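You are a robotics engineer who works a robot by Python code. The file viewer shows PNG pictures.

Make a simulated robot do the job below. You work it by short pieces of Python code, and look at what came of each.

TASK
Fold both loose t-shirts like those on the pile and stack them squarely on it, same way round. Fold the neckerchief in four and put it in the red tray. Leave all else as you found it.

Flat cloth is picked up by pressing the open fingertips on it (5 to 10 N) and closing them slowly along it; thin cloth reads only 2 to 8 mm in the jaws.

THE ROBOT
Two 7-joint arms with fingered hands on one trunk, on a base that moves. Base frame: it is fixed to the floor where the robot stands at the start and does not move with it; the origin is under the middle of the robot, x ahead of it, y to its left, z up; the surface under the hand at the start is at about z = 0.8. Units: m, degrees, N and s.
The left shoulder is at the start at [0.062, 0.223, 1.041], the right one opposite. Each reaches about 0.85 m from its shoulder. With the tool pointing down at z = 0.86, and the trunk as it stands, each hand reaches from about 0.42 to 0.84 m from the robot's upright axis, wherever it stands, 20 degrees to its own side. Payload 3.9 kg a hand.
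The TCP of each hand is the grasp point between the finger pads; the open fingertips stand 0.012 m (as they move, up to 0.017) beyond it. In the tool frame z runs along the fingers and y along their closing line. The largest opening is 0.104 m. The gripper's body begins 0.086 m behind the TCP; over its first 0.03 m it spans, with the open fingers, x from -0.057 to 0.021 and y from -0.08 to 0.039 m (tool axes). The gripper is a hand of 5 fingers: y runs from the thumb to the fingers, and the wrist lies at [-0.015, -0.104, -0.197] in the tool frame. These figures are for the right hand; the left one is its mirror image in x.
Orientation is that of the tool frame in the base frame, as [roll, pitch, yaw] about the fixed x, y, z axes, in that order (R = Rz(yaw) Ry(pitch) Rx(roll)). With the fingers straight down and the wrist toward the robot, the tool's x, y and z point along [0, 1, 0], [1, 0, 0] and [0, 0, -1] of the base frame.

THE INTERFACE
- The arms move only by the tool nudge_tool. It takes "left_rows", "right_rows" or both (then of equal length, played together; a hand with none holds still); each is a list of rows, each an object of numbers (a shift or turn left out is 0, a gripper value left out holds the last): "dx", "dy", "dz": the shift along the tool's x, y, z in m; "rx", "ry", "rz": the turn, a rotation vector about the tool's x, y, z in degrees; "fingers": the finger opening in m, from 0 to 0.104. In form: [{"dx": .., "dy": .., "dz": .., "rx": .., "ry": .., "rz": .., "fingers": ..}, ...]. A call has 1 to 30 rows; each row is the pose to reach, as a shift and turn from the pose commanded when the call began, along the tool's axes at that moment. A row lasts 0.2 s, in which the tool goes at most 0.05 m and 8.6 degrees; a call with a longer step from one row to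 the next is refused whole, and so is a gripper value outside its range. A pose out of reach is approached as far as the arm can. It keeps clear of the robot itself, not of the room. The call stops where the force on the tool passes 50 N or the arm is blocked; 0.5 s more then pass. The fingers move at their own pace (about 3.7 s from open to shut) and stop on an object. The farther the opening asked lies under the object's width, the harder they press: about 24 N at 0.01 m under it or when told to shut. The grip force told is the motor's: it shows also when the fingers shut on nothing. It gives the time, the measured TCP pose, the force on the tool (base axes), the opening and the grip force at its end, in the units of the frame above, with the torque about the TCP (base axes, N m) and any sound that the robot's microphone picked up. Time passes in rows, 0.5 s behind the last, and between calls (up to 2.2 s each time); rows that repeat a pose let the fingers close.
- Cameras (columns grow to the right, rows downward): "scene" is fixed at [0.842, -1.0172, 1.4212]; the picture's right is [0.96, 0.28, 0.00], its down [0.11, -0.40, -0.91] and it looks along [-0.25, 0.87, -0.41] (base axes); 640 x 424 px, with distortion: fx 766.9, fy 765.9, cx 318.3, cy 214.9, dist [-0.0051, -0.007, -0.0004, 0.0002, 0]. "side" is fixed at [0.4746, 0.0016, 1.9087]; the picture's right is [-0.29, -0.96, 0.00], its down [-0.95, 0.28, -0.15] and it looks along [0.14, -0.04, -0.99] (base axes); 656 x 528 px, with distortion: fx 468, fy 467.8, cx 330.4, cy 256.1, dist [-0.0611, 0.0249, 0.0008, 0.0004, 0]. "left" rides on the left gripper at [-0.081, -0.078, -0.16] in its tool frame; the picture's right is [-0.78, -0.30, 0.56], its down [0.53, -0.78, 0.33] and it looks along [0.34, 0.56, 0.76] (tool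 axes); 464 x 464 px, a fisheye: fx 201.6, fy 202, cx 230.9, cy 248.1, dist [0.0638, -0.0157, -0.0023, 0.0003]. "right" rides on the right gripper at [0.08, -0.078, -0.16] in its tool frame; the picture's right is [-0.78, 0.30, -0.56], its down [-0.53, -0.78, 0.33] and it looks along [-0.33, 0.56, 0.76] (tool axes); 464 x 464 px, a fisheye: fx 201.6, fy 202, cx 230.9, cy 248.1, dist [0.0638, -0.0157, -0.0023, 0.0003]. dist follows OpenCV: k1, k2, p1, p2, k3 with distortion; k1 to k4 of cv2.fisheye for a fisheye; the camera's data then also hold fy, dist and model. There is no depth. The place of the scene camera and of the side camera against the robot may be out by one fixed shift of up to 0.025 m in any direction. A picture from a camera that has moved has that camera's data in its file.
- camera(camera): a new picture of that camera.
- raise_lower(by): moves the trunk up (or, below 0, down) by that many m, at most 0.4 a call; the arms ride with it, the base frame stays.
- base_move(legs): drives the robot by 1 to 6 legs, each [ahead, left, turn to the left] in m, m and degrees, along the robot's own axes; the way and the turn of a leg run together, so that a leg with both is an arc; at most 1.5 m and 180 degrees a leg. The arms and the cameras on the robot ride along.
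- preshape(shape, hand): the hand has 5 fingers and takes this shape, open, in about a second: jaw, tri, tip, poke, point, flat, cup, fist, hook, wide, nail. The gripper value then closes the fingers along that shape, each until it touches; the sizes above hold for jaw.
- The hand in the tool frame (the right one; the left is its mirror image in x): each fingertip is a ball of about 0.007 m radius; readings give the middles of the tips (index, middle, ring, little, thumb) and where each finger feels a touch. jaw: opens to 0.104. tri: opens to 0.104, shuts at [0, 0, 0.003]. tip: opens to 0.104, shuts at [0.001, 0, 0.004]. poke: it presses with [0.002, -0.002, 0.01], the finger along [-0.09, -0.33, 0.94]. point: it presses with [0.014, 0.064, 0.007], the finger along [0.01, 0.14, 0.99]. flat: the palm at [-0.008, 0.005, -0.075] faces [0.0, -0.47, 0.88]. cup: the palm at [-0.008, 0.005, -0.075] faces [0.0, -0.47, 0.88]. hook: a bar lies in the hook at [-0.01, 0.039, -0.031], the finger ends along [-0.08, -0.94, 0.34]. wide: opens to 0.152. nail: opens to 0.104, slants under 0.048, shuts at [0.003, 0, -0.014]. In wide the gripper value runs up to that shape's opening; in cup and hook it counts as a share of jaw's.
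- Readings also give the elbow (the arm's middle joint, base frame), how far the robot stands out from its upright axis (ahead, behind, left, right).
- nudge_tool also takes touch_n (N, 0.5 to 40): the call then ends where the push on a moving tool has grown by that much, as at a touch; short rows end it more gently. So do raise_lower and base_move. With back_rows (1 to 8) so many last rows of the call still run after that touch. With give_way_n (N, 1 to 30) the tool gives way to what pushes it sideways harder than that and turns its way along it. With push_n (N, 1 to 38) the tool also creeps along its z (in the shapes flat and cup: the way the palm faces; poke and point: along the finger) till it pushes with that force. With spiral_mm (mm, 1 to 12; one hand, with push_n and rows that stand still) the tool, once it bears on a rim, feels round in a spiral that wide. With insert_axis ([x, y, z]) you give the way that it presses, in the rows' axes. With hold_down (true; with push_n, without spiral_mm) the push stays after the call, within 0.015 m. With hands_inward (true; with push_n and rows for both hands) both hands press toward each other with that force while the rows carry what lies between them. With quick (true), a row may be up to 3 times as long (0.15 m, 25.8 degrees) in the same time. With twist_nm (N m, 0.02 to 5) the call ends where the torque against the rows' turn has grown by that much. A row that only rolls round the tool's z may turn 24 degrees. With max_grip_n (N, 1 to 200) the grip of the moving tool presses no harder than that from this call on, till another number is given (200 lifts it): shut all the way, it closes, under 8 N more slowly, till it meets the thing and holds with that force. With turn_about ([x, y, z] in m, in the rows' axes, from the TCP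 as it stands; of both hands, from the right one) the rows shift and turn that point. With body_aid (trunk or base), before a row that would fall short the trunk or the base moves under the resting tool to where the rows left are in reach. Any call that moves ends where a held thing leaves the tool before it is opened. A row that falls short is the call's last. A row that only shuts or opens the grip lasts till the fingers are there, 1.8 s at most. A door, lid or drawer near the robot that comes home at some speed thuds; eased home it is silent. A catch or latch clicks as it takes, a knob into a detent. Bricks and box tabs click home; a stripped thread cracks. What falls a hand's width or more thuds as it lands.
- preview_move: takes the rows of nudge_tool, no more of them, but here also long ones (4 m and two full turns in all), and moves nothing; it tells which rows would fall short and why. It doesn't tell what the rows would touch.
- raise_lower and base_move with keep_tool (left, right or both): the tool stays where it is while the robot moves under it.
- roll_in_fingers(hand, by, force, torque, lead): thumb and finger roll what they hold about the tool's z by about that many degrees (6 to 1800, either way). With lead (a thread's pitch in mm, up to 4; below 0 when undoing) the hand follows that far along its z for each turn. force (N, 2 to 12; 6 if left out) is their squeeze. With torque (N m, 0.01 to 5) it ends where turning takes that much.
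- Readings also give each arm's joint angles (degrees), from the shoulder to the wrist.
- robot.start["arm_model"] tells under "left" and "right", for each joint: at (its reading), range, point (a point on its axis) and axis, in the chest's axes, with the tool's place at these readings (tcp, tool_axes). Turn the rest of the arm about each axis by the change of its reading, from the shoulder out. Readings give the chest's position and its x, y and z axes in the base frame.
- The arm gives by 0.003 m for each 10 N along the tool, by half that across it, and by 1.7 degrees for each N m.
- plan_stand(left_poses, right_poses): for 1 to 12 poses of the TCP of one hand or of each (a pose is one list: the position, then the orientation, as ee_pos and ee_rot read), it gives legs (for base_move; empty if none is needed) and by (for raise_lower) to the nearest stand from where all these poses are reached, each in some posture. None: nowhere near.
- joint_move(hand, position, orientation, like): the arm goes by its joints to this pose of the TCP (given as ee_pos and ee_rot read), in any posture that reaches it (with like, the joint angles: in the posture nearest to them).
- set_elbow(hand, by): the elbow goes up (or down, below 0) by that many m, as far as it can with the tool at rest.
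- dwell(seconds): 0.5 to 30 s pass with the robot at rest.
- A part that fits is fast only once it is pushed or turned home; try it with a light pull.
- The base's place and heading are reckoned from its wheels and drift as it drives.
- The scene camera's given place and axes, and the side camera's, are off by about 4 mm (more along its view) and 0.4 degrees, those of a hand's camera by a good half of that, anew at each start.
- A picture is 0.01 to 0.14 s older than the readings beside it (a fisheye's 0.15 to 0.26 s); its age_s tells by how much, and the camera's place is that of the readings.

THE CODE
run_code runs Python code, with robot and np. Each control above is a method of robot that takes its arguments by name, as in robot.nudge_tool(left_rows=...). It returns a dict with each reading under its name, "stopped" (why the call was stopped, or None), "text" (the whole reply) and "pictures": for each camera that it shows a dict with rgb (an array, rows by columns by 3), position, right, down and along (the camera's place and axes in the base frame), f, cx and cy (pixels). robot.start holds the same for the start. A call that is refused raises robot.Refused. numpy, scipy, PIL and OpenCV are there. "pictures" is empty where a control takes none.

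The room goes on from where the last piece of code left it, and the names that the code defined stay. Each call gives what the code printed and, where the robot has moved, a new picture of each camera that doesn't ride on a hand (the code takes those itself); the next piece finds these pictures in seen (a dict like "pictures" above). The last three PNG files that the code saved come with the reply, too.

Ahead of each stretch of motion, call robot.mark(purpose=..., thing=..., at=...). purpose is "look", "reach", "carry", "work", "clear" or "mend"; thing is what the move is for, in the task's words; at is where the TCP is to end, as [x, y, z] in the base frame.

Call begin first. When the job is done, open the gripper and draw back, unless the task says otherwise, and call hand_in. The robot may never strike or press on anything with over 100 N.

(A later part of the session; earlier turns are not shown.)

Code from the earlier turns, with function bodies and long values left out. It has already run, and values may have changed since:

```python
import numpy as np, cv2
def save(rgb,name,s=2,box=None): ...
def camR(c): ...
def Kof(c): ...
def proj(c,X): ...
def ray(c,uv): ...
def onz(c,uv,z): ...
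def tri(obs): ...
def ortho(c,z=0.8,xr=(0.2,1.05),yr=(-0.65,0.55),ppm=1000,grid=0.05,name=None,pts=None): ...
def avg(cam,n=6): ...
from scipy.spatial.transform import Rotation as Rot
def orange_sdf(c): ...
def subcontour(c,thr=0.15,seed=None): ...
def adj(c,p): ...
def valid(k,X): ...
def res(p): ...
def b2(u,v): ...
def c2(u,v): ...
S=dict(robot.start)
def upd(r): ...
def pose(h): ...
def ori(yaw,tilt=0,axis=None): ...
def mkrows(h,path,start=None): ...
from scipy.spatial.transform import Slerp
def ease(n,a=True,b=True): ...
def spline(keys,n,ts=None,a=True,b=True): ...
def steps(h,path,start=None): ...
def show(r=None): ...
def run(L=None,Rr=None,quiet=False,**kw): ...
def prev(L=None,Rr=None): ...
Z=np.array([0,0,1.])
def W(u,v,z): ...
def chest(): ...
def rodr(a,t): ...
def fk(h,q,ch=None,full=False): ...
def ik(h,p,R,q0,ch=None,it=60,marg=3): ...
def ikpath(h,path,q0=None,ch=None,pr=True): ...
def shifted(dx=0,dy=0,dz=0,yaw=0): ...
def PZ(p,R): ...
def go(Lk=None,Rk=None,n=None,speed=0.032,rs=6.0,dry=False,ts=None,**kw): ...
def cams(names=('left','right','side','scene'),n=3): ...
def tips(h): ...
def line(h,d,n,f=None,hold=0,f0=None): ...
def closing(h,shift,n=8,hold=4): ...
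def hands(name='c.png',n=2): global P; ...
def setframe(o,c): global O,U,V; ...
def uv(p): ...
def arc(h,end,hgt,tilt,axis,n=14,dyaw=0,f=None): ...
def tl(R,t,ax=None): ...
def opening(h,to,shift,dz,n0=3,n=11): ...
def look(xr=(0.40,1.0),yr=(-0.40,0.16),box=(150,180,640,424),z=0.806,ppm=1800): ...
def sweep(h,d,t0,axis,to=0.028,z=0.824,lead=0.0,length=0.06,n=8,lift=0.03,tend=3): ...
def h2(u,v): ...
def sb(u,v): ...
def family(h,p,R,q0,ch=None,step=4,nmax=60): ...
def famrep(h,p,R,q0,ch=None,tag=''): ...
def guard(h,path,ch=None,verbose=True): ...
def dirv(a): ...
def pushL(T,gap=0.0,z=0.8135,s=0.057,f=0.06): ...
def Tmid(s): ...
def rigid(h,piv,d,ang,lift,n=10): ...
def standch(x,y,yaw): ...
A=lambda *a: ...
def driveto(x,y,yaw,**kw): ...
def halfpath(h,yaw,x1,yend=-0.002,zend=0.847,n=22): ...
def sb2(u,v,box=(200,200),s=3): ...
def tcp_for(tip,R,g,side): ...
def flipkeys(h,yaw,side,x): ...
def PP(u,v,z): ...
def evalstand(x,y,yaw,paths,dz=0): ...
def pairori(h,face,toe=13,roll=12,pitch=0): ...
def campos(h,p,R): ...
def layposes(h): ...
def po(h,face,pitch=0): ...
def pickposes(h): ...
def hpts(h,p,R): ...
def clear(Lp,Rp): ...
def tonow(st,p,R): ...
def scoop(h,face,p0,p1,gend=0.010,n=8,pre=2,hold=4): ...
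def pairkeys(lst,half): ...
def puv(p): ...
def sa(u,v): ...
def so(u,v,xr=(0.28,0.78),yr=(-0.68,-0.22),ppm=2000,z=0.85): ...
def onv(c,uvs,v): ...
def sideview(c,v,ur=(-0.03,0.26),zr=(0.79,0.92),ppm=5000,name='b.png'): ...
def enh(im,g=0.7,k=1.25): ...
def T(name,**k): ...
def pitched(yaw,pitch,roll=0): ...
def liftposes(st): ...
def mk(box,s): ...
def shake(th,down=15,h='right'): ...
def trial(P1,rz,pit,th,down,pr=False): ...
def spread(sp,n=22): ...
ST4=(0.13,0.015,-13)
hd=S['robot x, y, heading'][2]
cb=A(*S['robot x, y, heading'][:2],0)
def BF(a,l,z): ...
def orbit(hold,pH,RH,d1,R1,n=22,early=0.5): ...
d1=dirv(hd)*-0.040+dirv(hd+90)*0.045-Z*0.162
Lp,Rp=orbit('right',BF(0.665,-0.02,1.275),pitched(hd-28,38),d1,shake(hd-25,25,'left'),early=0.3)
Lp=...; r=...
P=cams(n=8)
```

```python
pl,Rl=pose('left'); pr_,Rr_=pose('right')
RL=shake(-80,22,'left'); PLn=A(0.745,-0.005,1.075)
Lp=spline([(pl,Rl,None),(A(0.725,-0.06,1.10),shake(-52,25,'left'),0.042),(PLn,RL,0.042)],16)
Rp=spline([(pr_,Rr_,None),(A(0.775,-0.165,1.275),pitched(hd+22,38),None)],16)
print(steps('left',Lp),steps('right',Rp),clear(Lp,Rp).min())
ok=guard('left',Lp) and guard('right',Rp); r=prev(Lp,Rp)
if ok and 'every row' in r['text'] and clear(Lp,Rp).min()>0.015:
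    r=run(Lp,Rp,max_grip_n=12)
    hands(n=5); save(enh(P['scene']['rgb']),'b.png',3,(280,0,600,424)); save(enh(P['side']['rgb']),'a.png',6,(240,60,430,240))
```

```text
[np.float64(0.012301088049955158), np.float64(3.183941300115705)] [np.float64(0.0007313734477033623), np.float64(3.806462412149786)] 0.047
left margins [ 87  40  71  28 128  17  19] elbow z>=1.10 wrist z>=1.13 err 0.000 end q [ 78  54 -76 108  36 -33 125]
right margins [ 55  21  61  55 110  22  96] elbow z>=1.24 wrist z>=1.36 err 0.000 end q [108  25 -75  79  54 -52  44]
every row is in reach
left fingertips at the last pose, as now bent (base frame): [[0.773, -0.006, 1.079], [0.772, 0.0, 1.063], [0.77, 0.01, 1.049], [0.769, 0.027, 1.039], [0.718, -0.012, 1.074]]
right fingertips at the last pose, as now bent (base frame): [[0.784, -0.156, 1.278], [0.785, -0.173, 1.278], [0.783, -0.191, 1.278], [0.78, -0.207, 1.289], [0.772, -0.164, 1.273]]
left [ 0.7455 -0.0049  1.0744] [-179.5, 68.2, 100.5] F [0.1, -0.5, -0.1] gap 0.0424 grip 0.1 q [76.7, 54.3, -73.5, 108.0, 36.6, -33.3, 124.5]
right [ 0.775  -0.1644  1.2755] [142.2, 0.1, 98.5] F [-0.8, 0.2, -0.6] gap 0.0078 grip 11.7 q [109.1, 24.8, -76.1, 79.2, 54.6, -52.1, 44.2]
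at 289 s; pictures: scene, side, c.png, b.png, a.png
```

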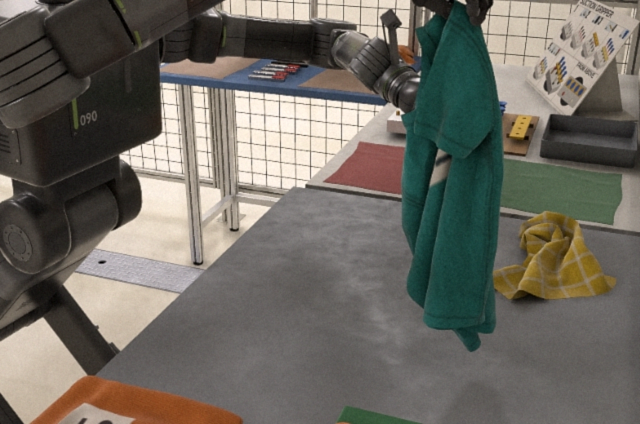

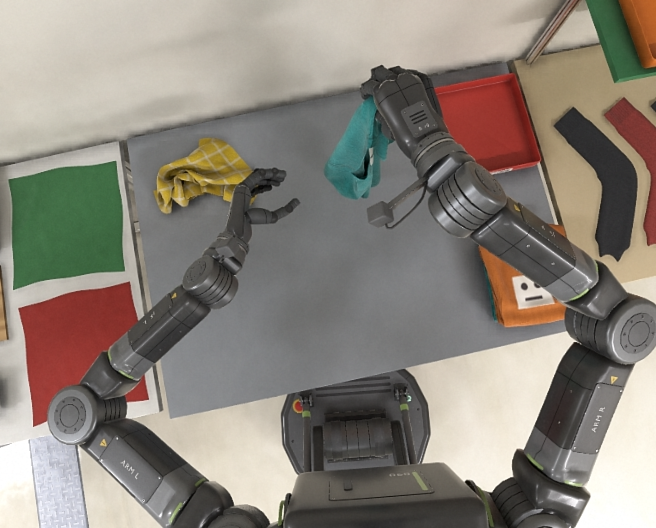

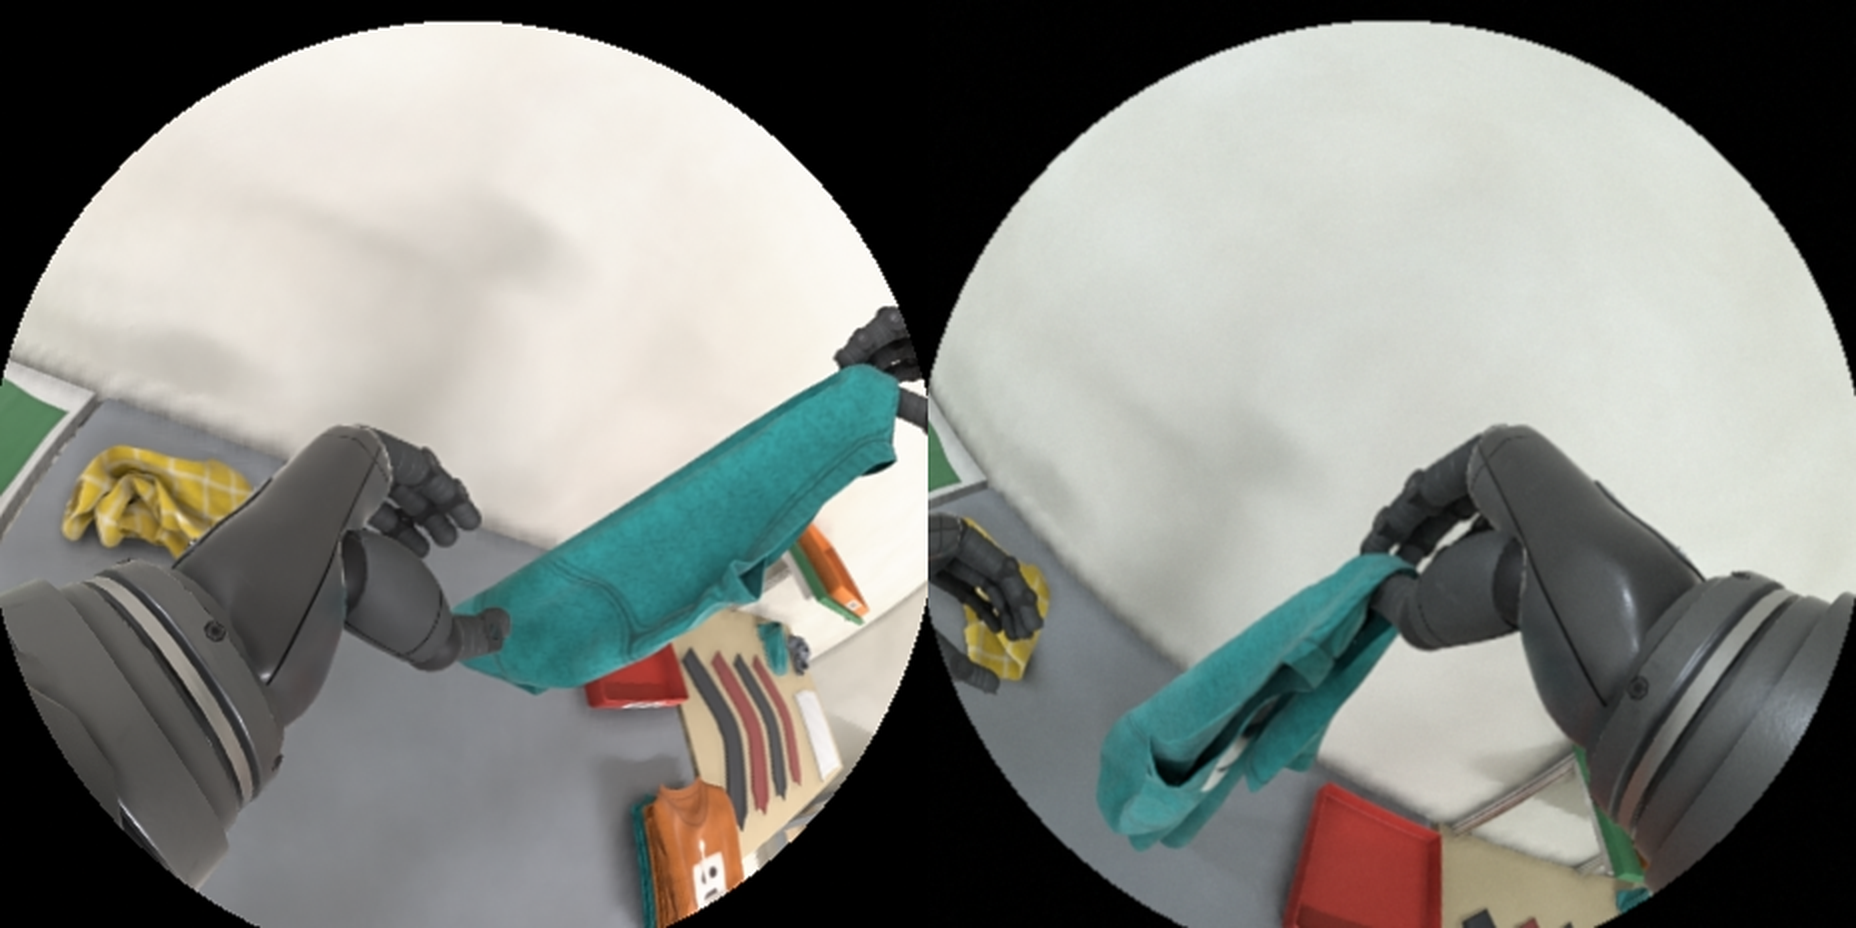

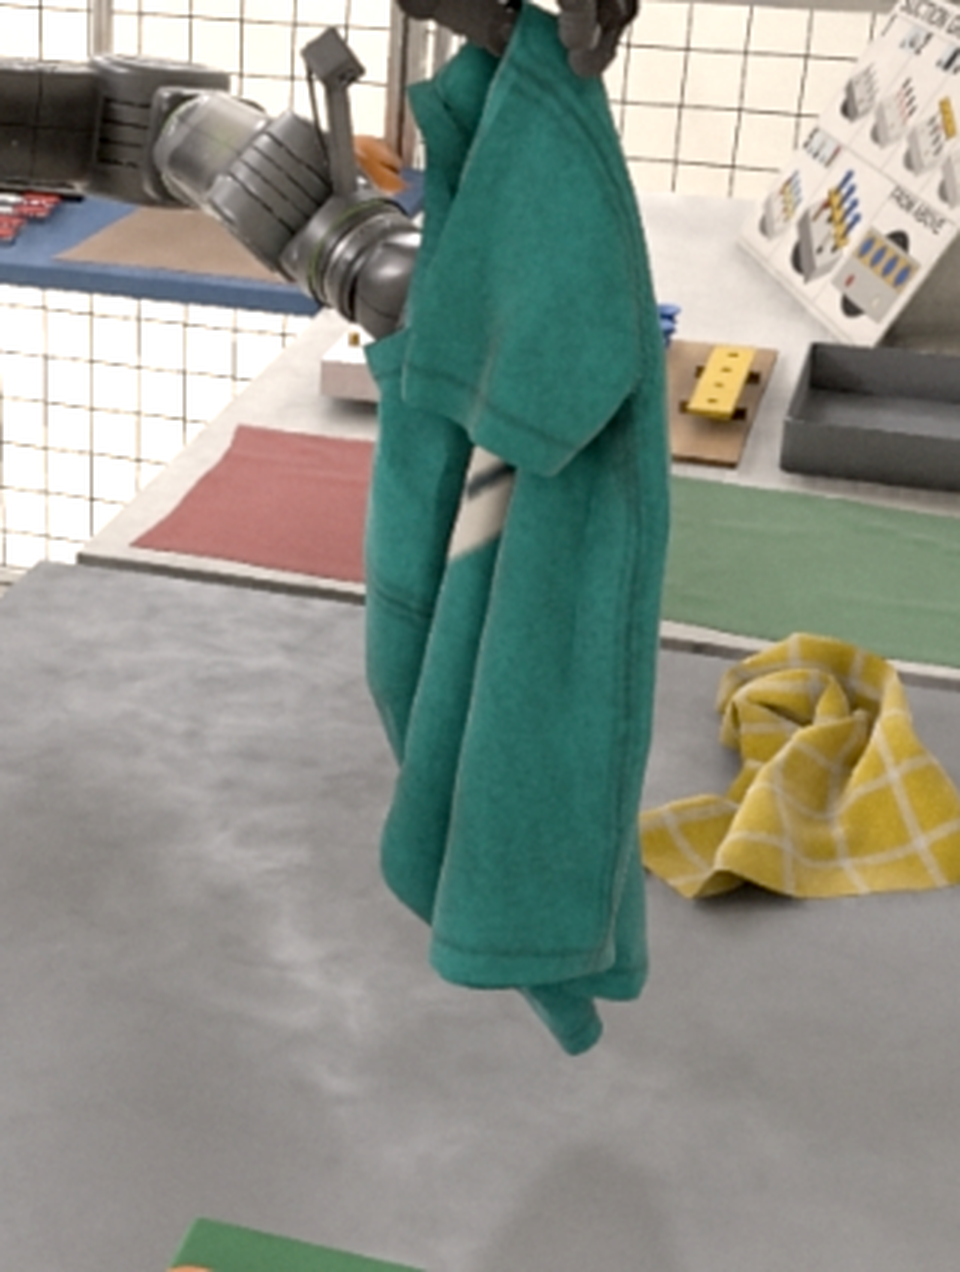

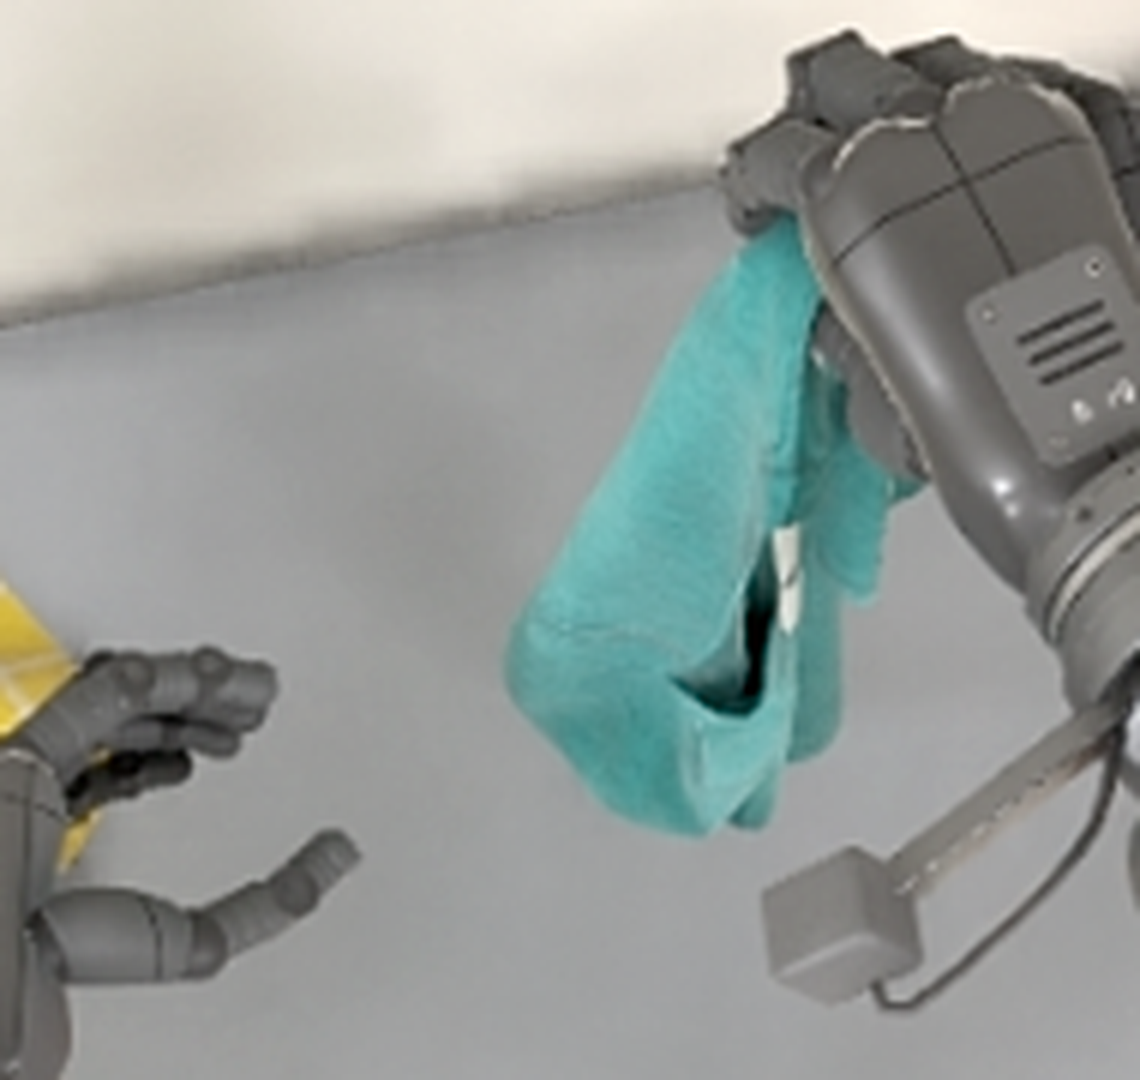

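```python
sca=mk((280,0),3); sda=mk((240,60),6); la=lambda u,v:h2(u,v); ra=la
T('tip1',l=(757,598),sc=(366,348),sd=(735,715),r=(1172,786))
T('seam edge',l=(636,648),sc=(367,585))
T('seam back',l=(548,553),sd=(535,628))
T('seam back2',l=(548,553),r=(1128,712))
T('cuff',l=(540,695),sc=(400,760))
save(enh(P['left']['rgb']),'a.png',7,(215,230,410,360)); save(enh(P['right']['rgb'],0.6,1.4),'b.png',8,(70,300,210,440))
```

```text
tip1 [ 0.699 -0.129  1.151] [array([-0.4,  1. ]), array([ 0.4, -0.4]), array([ 4.6, -0.9]), array([-6.5, -4.7])]
seam edge [ 0.711 -0.148  1.057] [array([1.2, 3.3]), array([ 4. , -0.3])]
seam back [ 0.775 -0.082  1.061] [array([1.6, 3.8]), array([-1.9, -2.2])]
seam back2 [ 0.786 -0.095  1.048] [array([0.2, 3.7]), array([ 1.1, -3.1])]
cuff [ 0.717 -0.132  0.969] [array([-0.8, -2.6]), array([-3.5,  0.1])]
at 289 s; pictures: a.png, b.png
```

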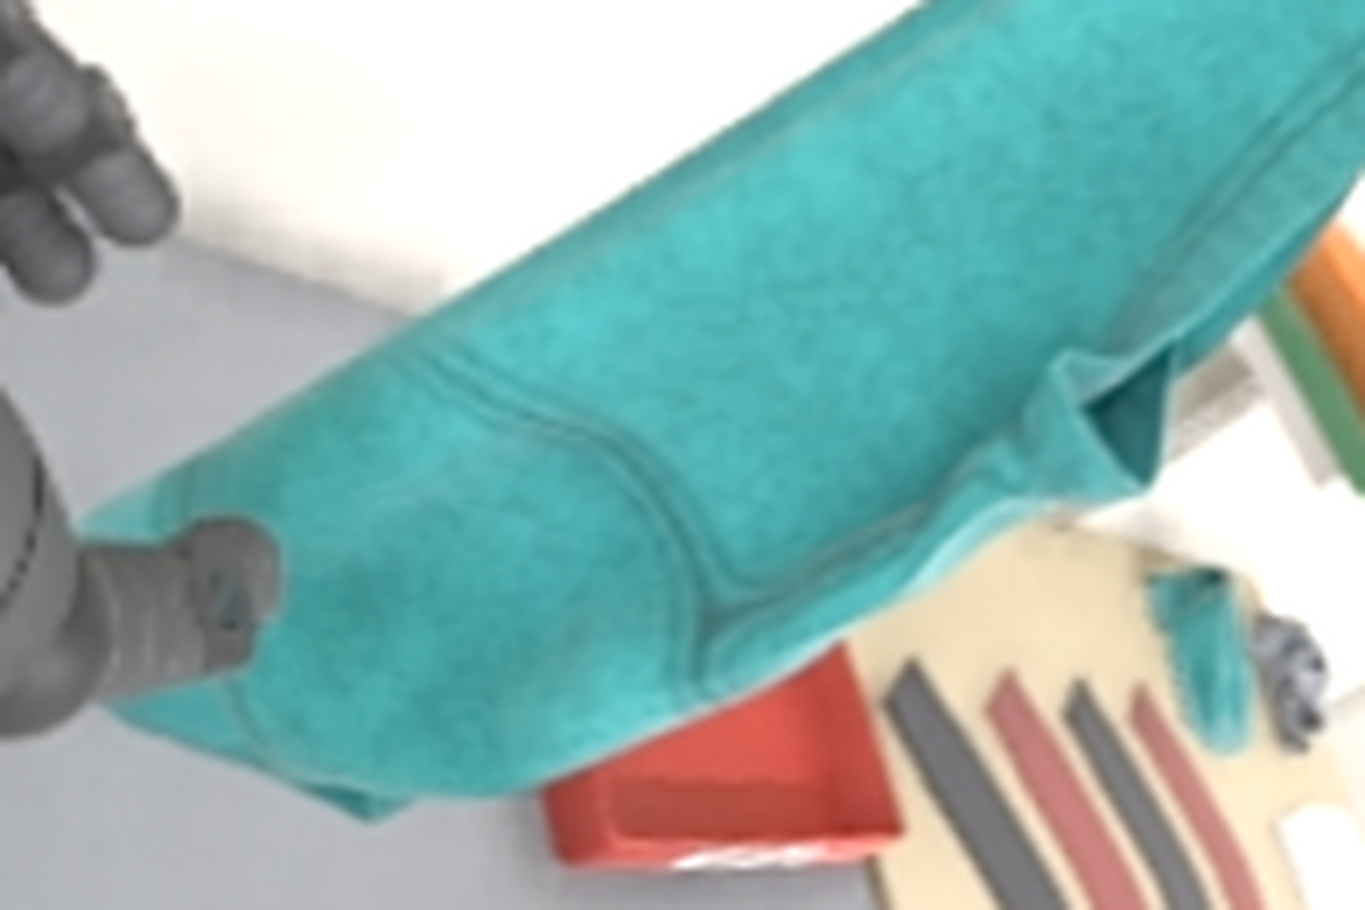

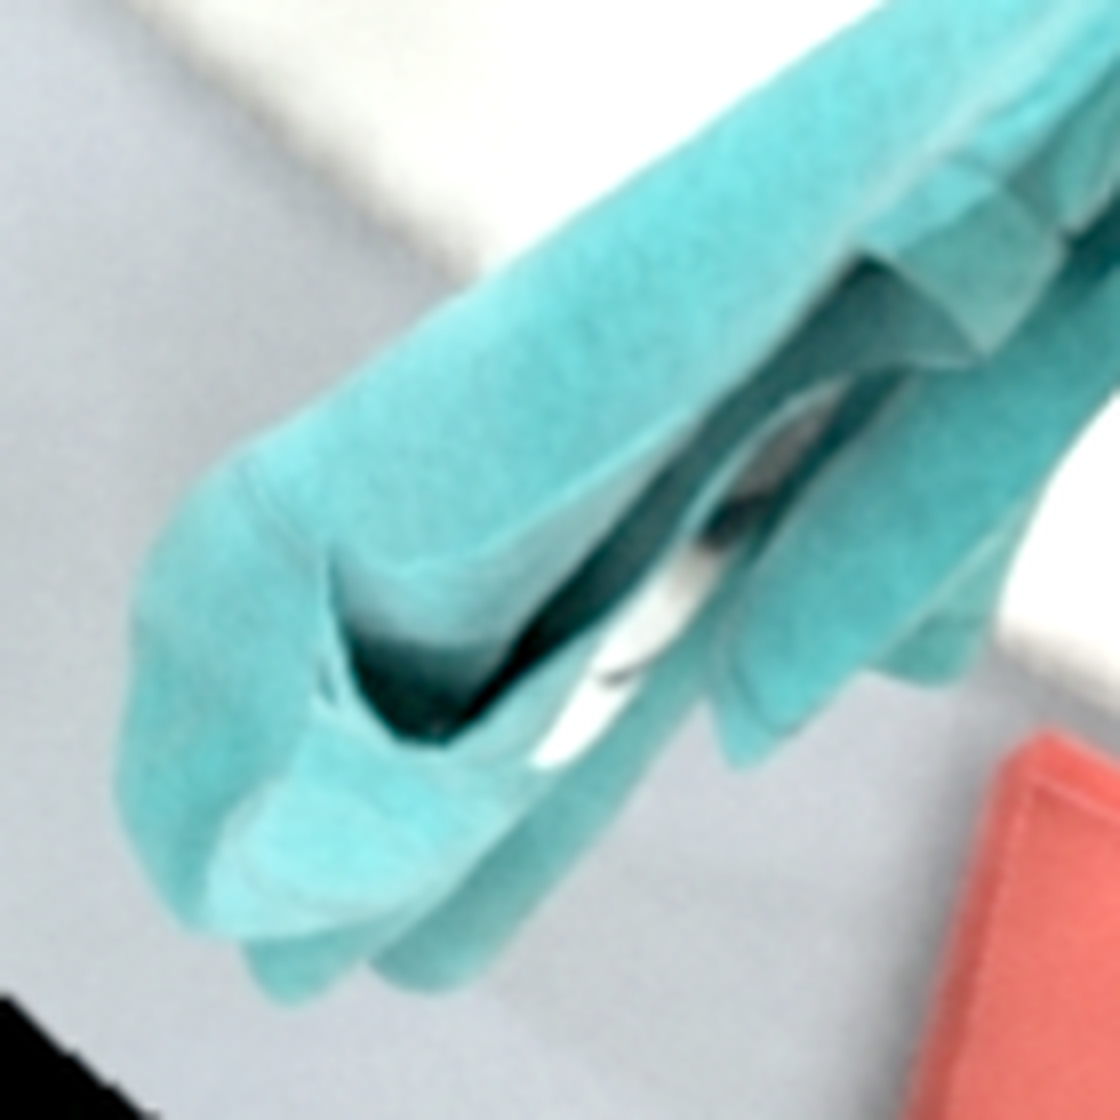

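```python
pl,Rl=pose('left'); pr_,Rr_=pose('right')
RL=shake(-40,22,'left'); PLn=A(0.692,-0.058,1.082)
Lp=spline([(pl,Rl,None),(A(0.705,-0.025,1.08),shake(-58,22,'left'),0.046),(PLn,RL,0.046)],12)
Rp=spline([(pr_,Rr_,None),(A(0.785,-0.165,1.275),pitched(hd-13,38),None)],12)
print(steps('left',Lp),steps('right',Rp),clear(Lp,Rp).min())
ok=guard('left',Lp) and guard('right',Rp); r=prev(Lp,Rp)
if ok and 'every row' in r['text'] and clear(Lp,Rp).min()>0.015:
    robot.mark(purpose='reach',thing='teal t-shirt (left shoulder seam)',at=[0.76,-0.11,1.06])
    r=run(Lp,Rp,max_grip_n=12)
    hands(n=6); save(enh(P['left']['rgb']),'a.png',6,(185,215,410,395)); save(enh(P['right']['rgb'],0.6,1.4),'b.png',7,(50,300,220,455))
```

```text
[np.float64(0.009009880361031878), np.float64(4.064766847464703)] [np.float64(0.0010201637099351605), np.float64(3.549614481911511)] 0.09
left margins [ 94  47  74  22 130  10  19] elbow z>=1.06 wrist z>=1.13 err 0.000 end q [  73   24  -72  117    2 -105  153]
right margins [ 56  30  63  65 111  33 100] elbow z>=1.25 wrist z>=1.37 err 0.000 end q [114   7 -84  68  35 -82  72]
every row is in reach
left fingertips at the last pose, as now bent (base frame): [[0.714, -0.04, 1.086], [0.709, -0.036, 1.071], [0.702, -0.03, 1.056], [0.69, -0.017, 1.047], [0.675, -0.082, 1.081]]
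right fingertips at the last pose, as now bent (base frame): [[0.797, -0.164, 1.278], [0.788, -0.178, 1.278], [0.776, -0.191, 1.278], [0.765, -0.203, 1.289], [0.783, -0.163, 1.273]]
left [ 0.6915 -0.0581  1.0819] [-180.0, 67.6, 139.9] F [0.0, -0.1, -0.1] gap 0.0455 grip 0.0 q [74.8, 24.5, -73.4, 117.5, 3.6, -105.3, 154.6]
right [ 0.7847 -0.1654  1.2748] [142.0, 0.0, 63.3] F [-0.7, -0.1, -0.8] gap 0.0078 grip 11.8 q [114.4, 7.6, -83.8, 68.8, 34.9, -82.9, 71.7]
at 292 s; pictures: scene, side, c.png, a.png, b.png
```

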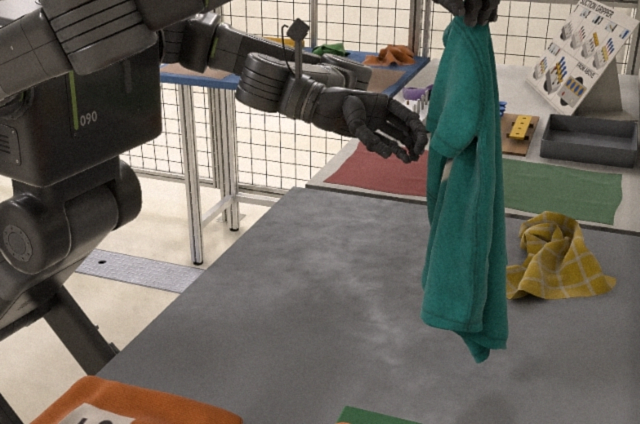

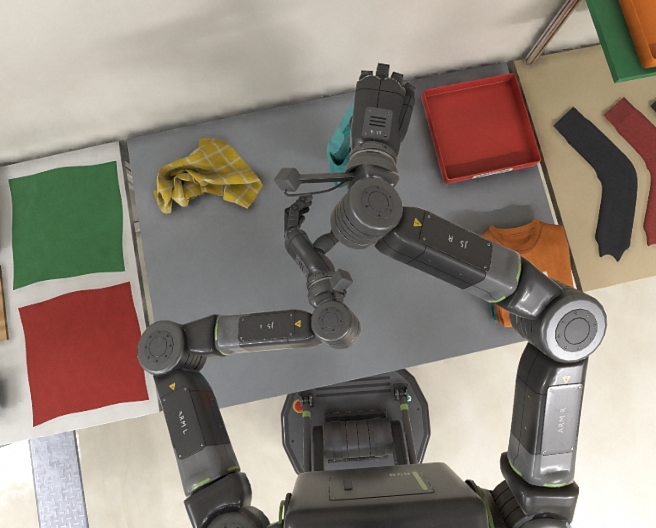

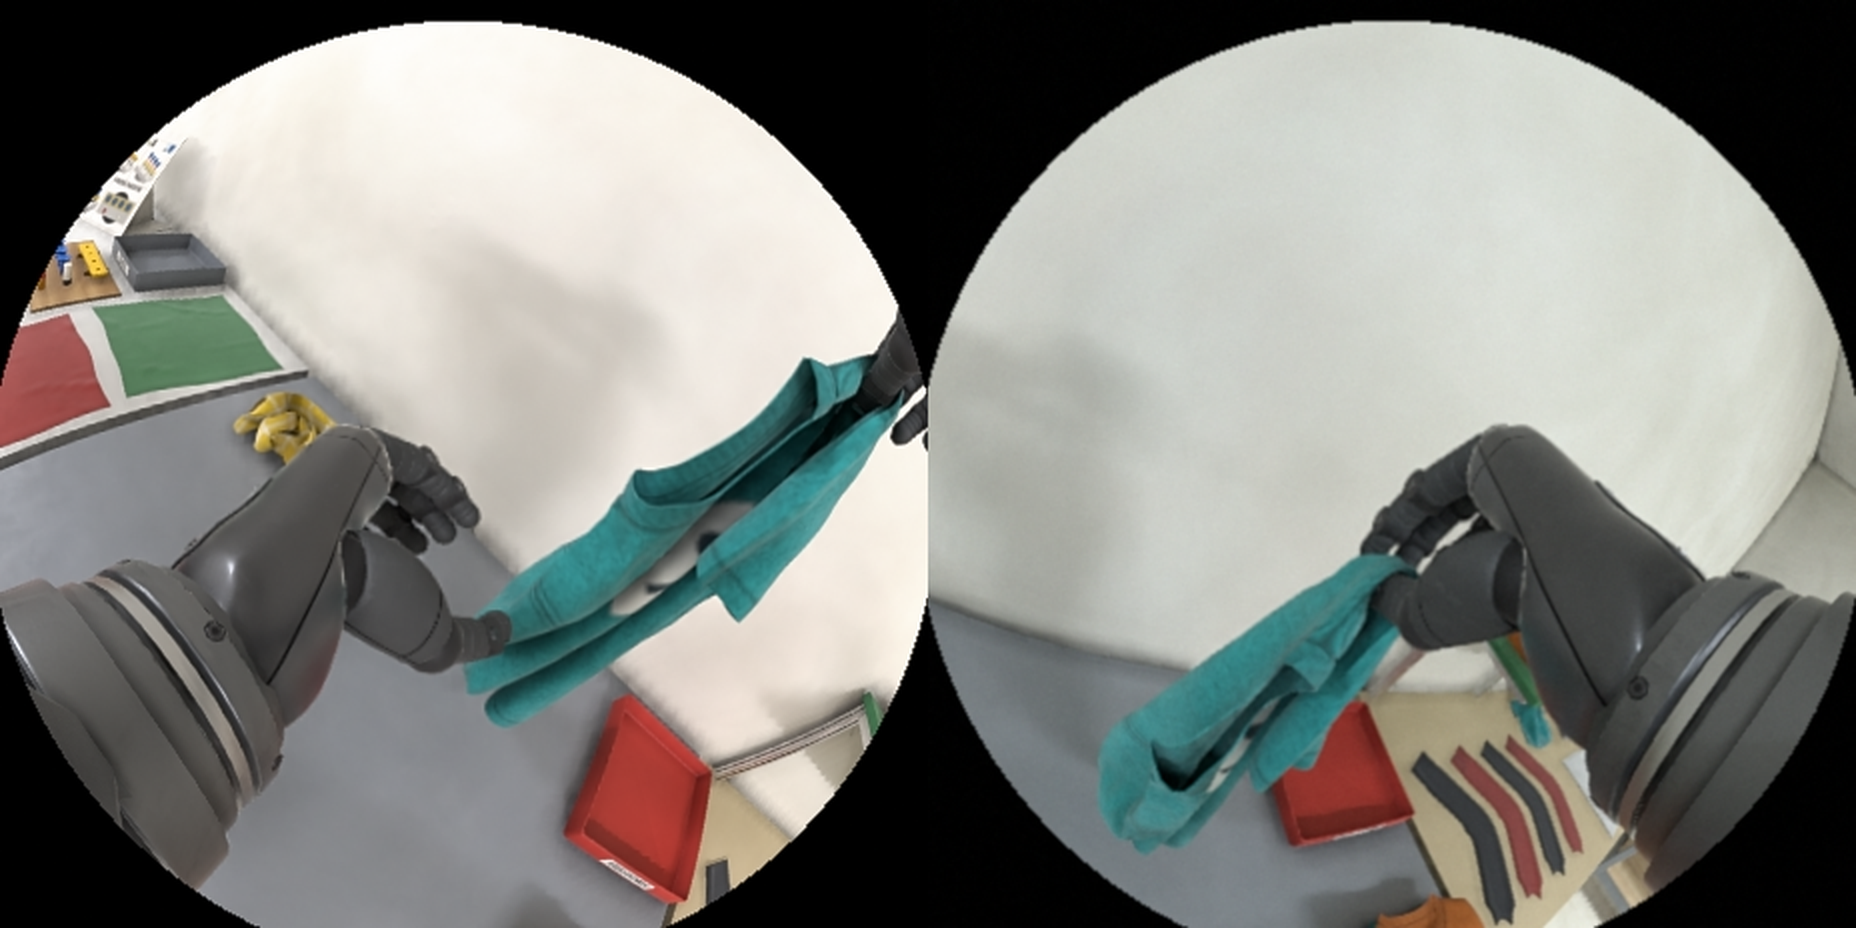

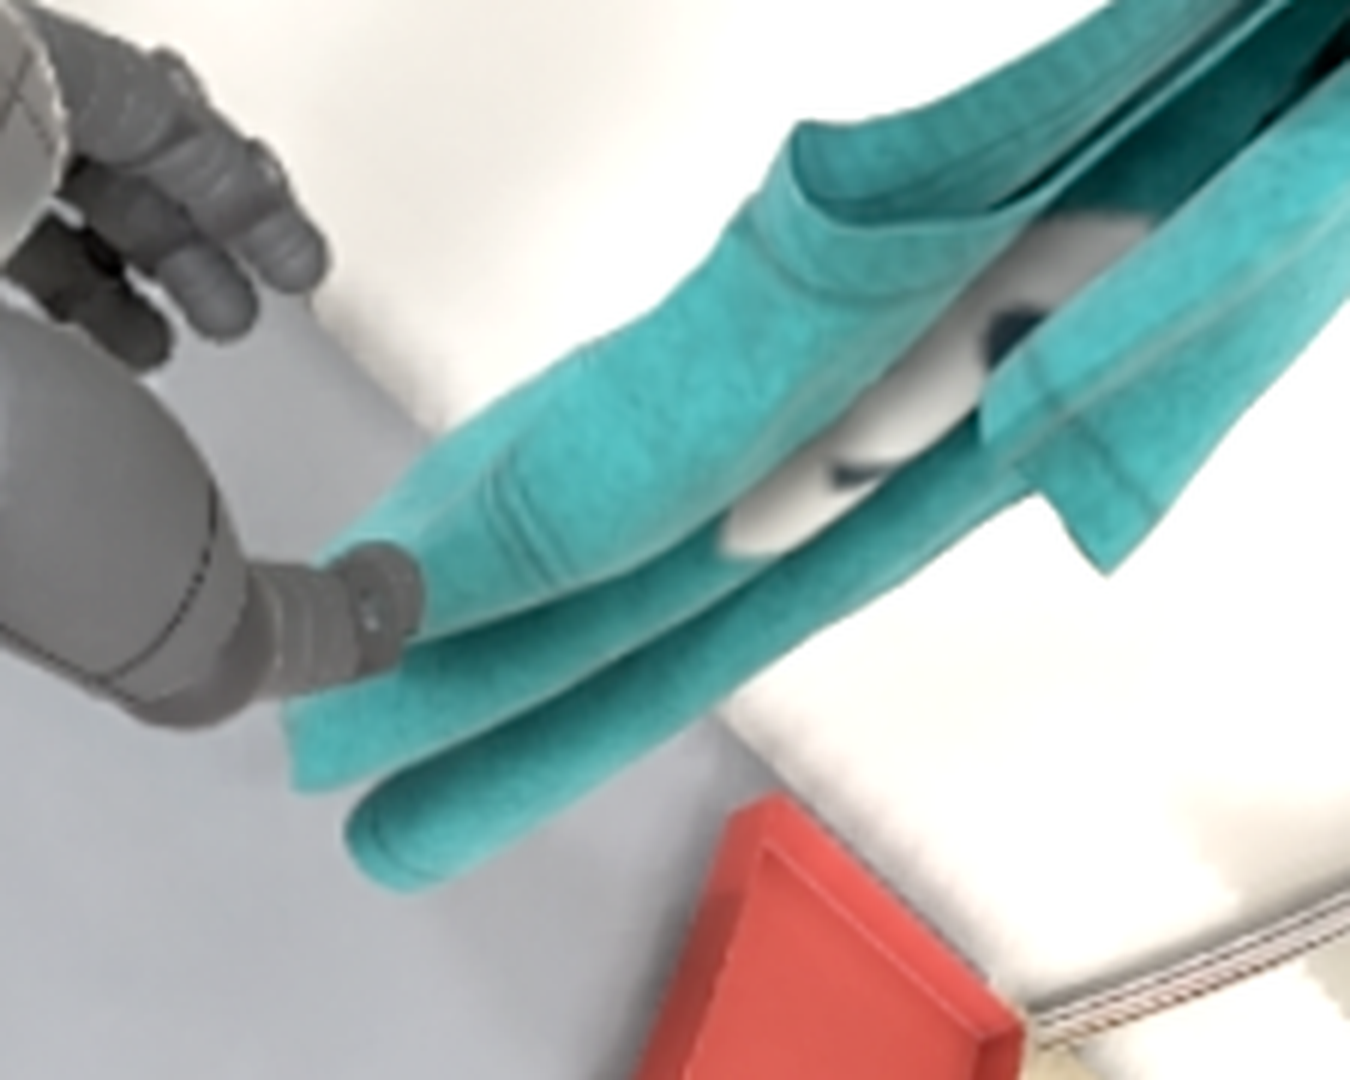

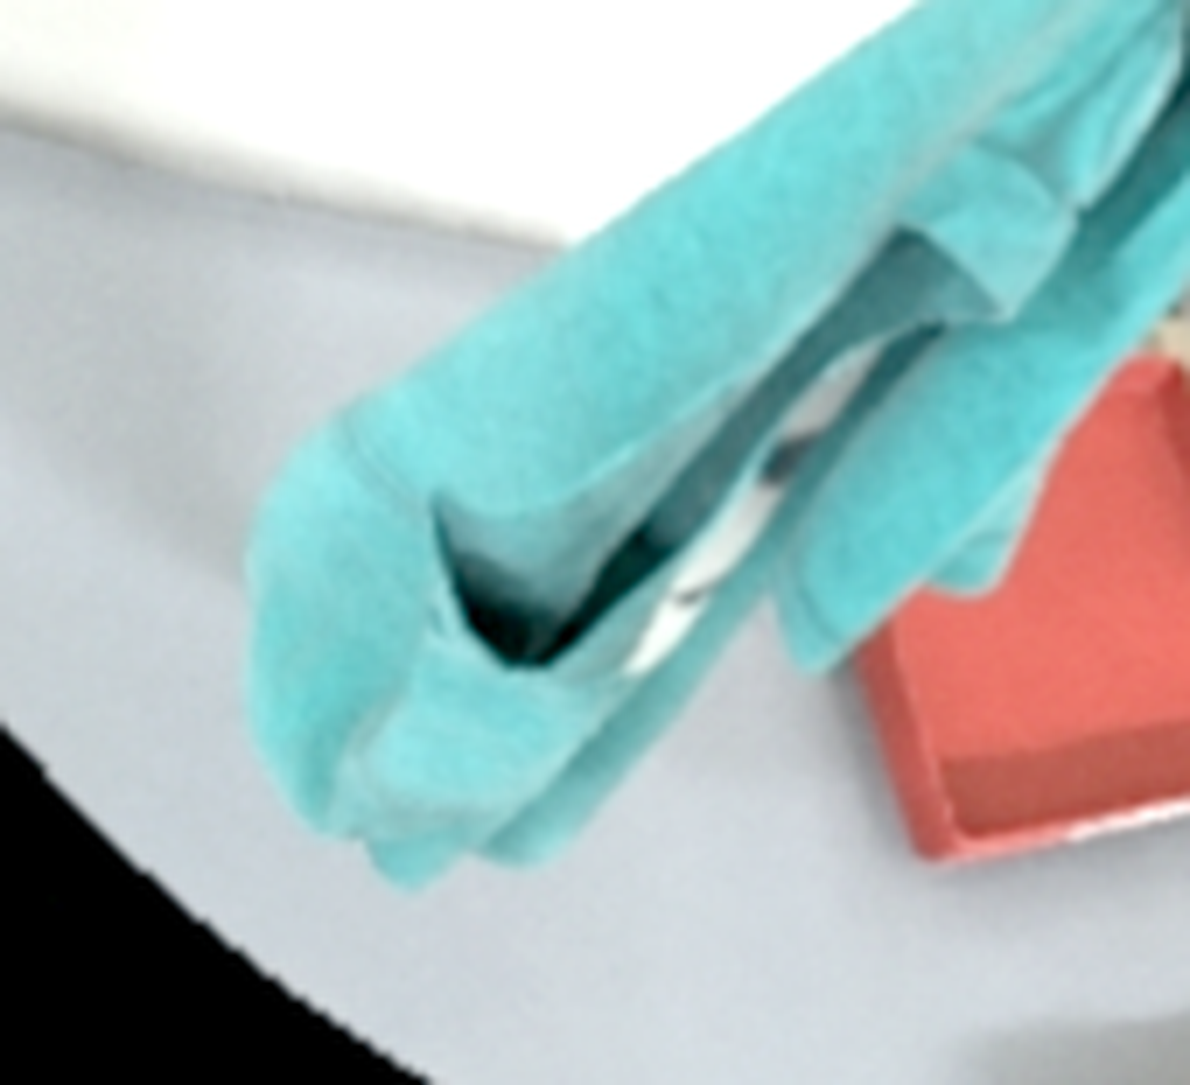

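```python
la=mk((185,215),6); ra=mk((50,300),7); sca=lambda u,v:(u,v)
T('tip',l=(800,122),r=(435,492))
T('Tjunc',l=(497,462),r=(345,775))
T('front',l=(562,585),r=(505,800))
T('base',l=(745,225),r=(435,625))
T('backseam',l=(590,350),r=(345,425))
for q in [(490,500),(530,560)]:
    d=ray(P['left'],la(*q))[0]; o=P['left']['position']
    print([ (np.round(o+d*(z-o[2])/d[2],3).tolist(), np.round((proj(P['right'],o+d*(z-o[2])/d[2])[0]-(50,300))*7).tolist(),np.round(proj(P['scene'],o+d*(z-o[2])/d[2])[0]).tolist()) for z in (1.075,1.065,1.055)])
save(enh(P['scene']['rgb']),'a.png',6,(380,60,530,260))
```

```text
tip [ 0.763 -0.092  1.15 ] [array([0.7, 0.4]), array([-0.8, -0. ])]
Tjunc [ 0.741 -0.096  1.062] [array([-0.8, -0.6]), array([1., 0.])]
front [ 0.736 -0.126  1.054] [array([0.6, 0.4]), array([-0.7,  0. ])]
base [ 0.748 -0.095  1.134] [array([-0., -0.]), array([0., 0.])]
backseam [ 0.821 -0.112  1.047] [array([-0.5, -0.3]), array([0.6, 0. ])]
[([0.716, -0.095, 1.075], [389.0, 892.0], [418.0, 166.0]), ([0.728, -0.098, 1.065], [381.0, 837.0], [426.0, 175.0]), ([0.74, -0.102, 1.055], [375.0, 787.0], [434.0, 185.0])]
[([0.711, -0.107, 1.075], [462.0, 914.0], [412.0, 169.0]), ([0.722, -0.111, 1.065], [456.0, 861.0], [420.0, 179.0]), ([0.734, -0.116, 1.055], [450.0, 812.0], [428.0, 188.0])]
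at 292 s; pictures: a.png
```

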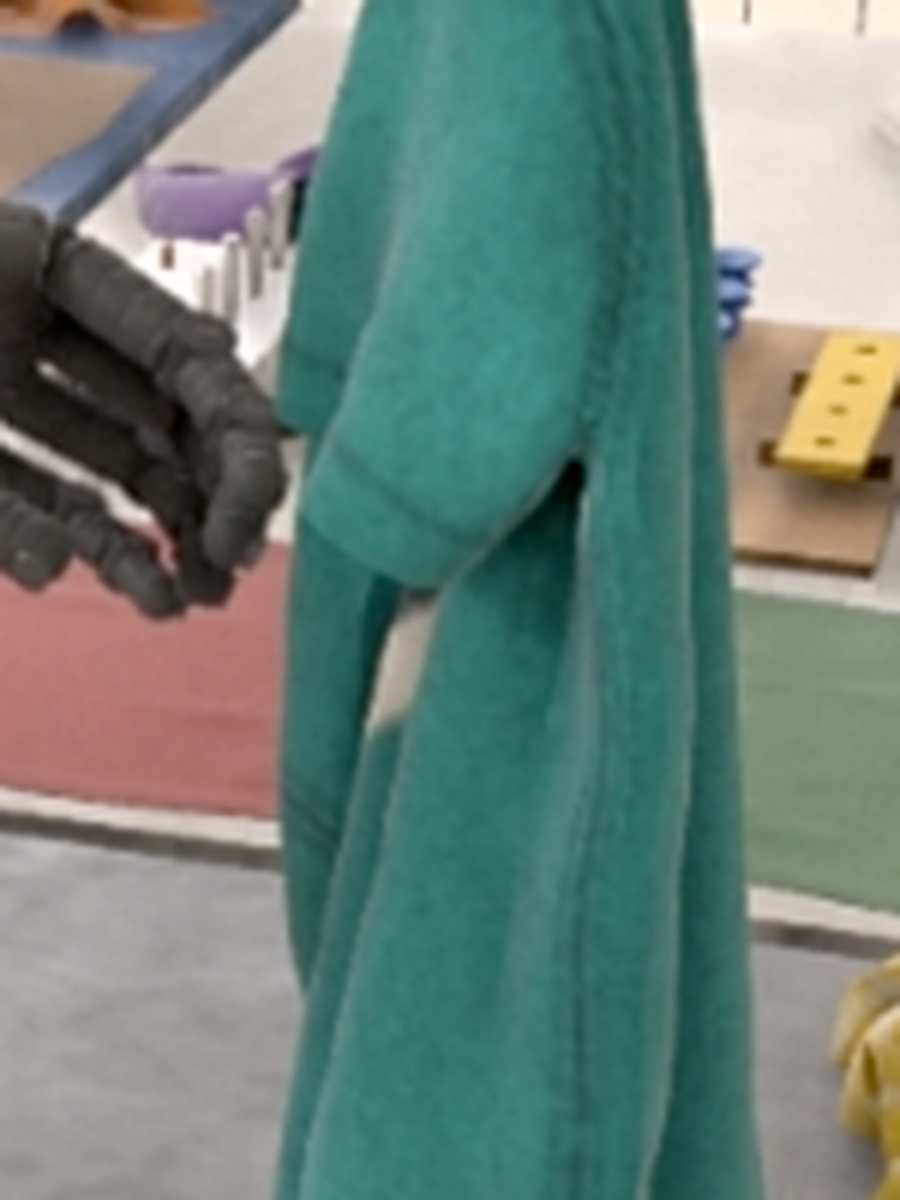

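```python
RL=shake(-43,20,'left'); g=0.048
k2=A(0.764,-0.118,1.066); k1=k2-RL.apply([0,0,0.045])
Lp=spline([(*pose('left'),None),(k1,RL,g),(k2,RL,g)],10)
ok=guard('left',Lp); r=prev(Lp)
if ok and 'every row' in r['text']:
    r=run(Lp)
    hands(n=5); save(enh(P['left']['rgb']),'a.png',6,(165,200,390,390)); save(enh(P['right']['rgb'],0.6,1.4),'b.png',7,(50,300,220,455))
```

```text
left margins [ 95  40  73  28 161  11  17] elbow z>=1.06 wrist z>=1.12 err 0.000 end q [ 75  17 -74  96   0 -87 155]
every row is in reach
left fingertips at the last pose, as now bent (base frame): [[0.789, -0.1, 1.071], [0.785, -0.096, 1.055], [0.779, -0.088, 1.04], [0.767, -0.077, 1.03], [0.745, -0.142, 1.066]]
left [ 0.764  -0.118   1.0667] [179.7, 70.1, 136.6] F [0.0, -0.4, -0.1] gap 0.0473 grip 0.0 q [72.6, 16.8, -71.3, 96.8, -1.7, -87.7, 152.3]
right [ 0.7844 -0.166   1.2744] [142.0, 0.0, 63.4] F [-0.6, -0.2, -0.8] gap 0.0078 grip 11.9 q [114.4, 7.8, -83.8, 69.0, 34.9, -82.9, 71.8]
at 296 s; pictures: scene, side, c.png, a.png, b.png
```

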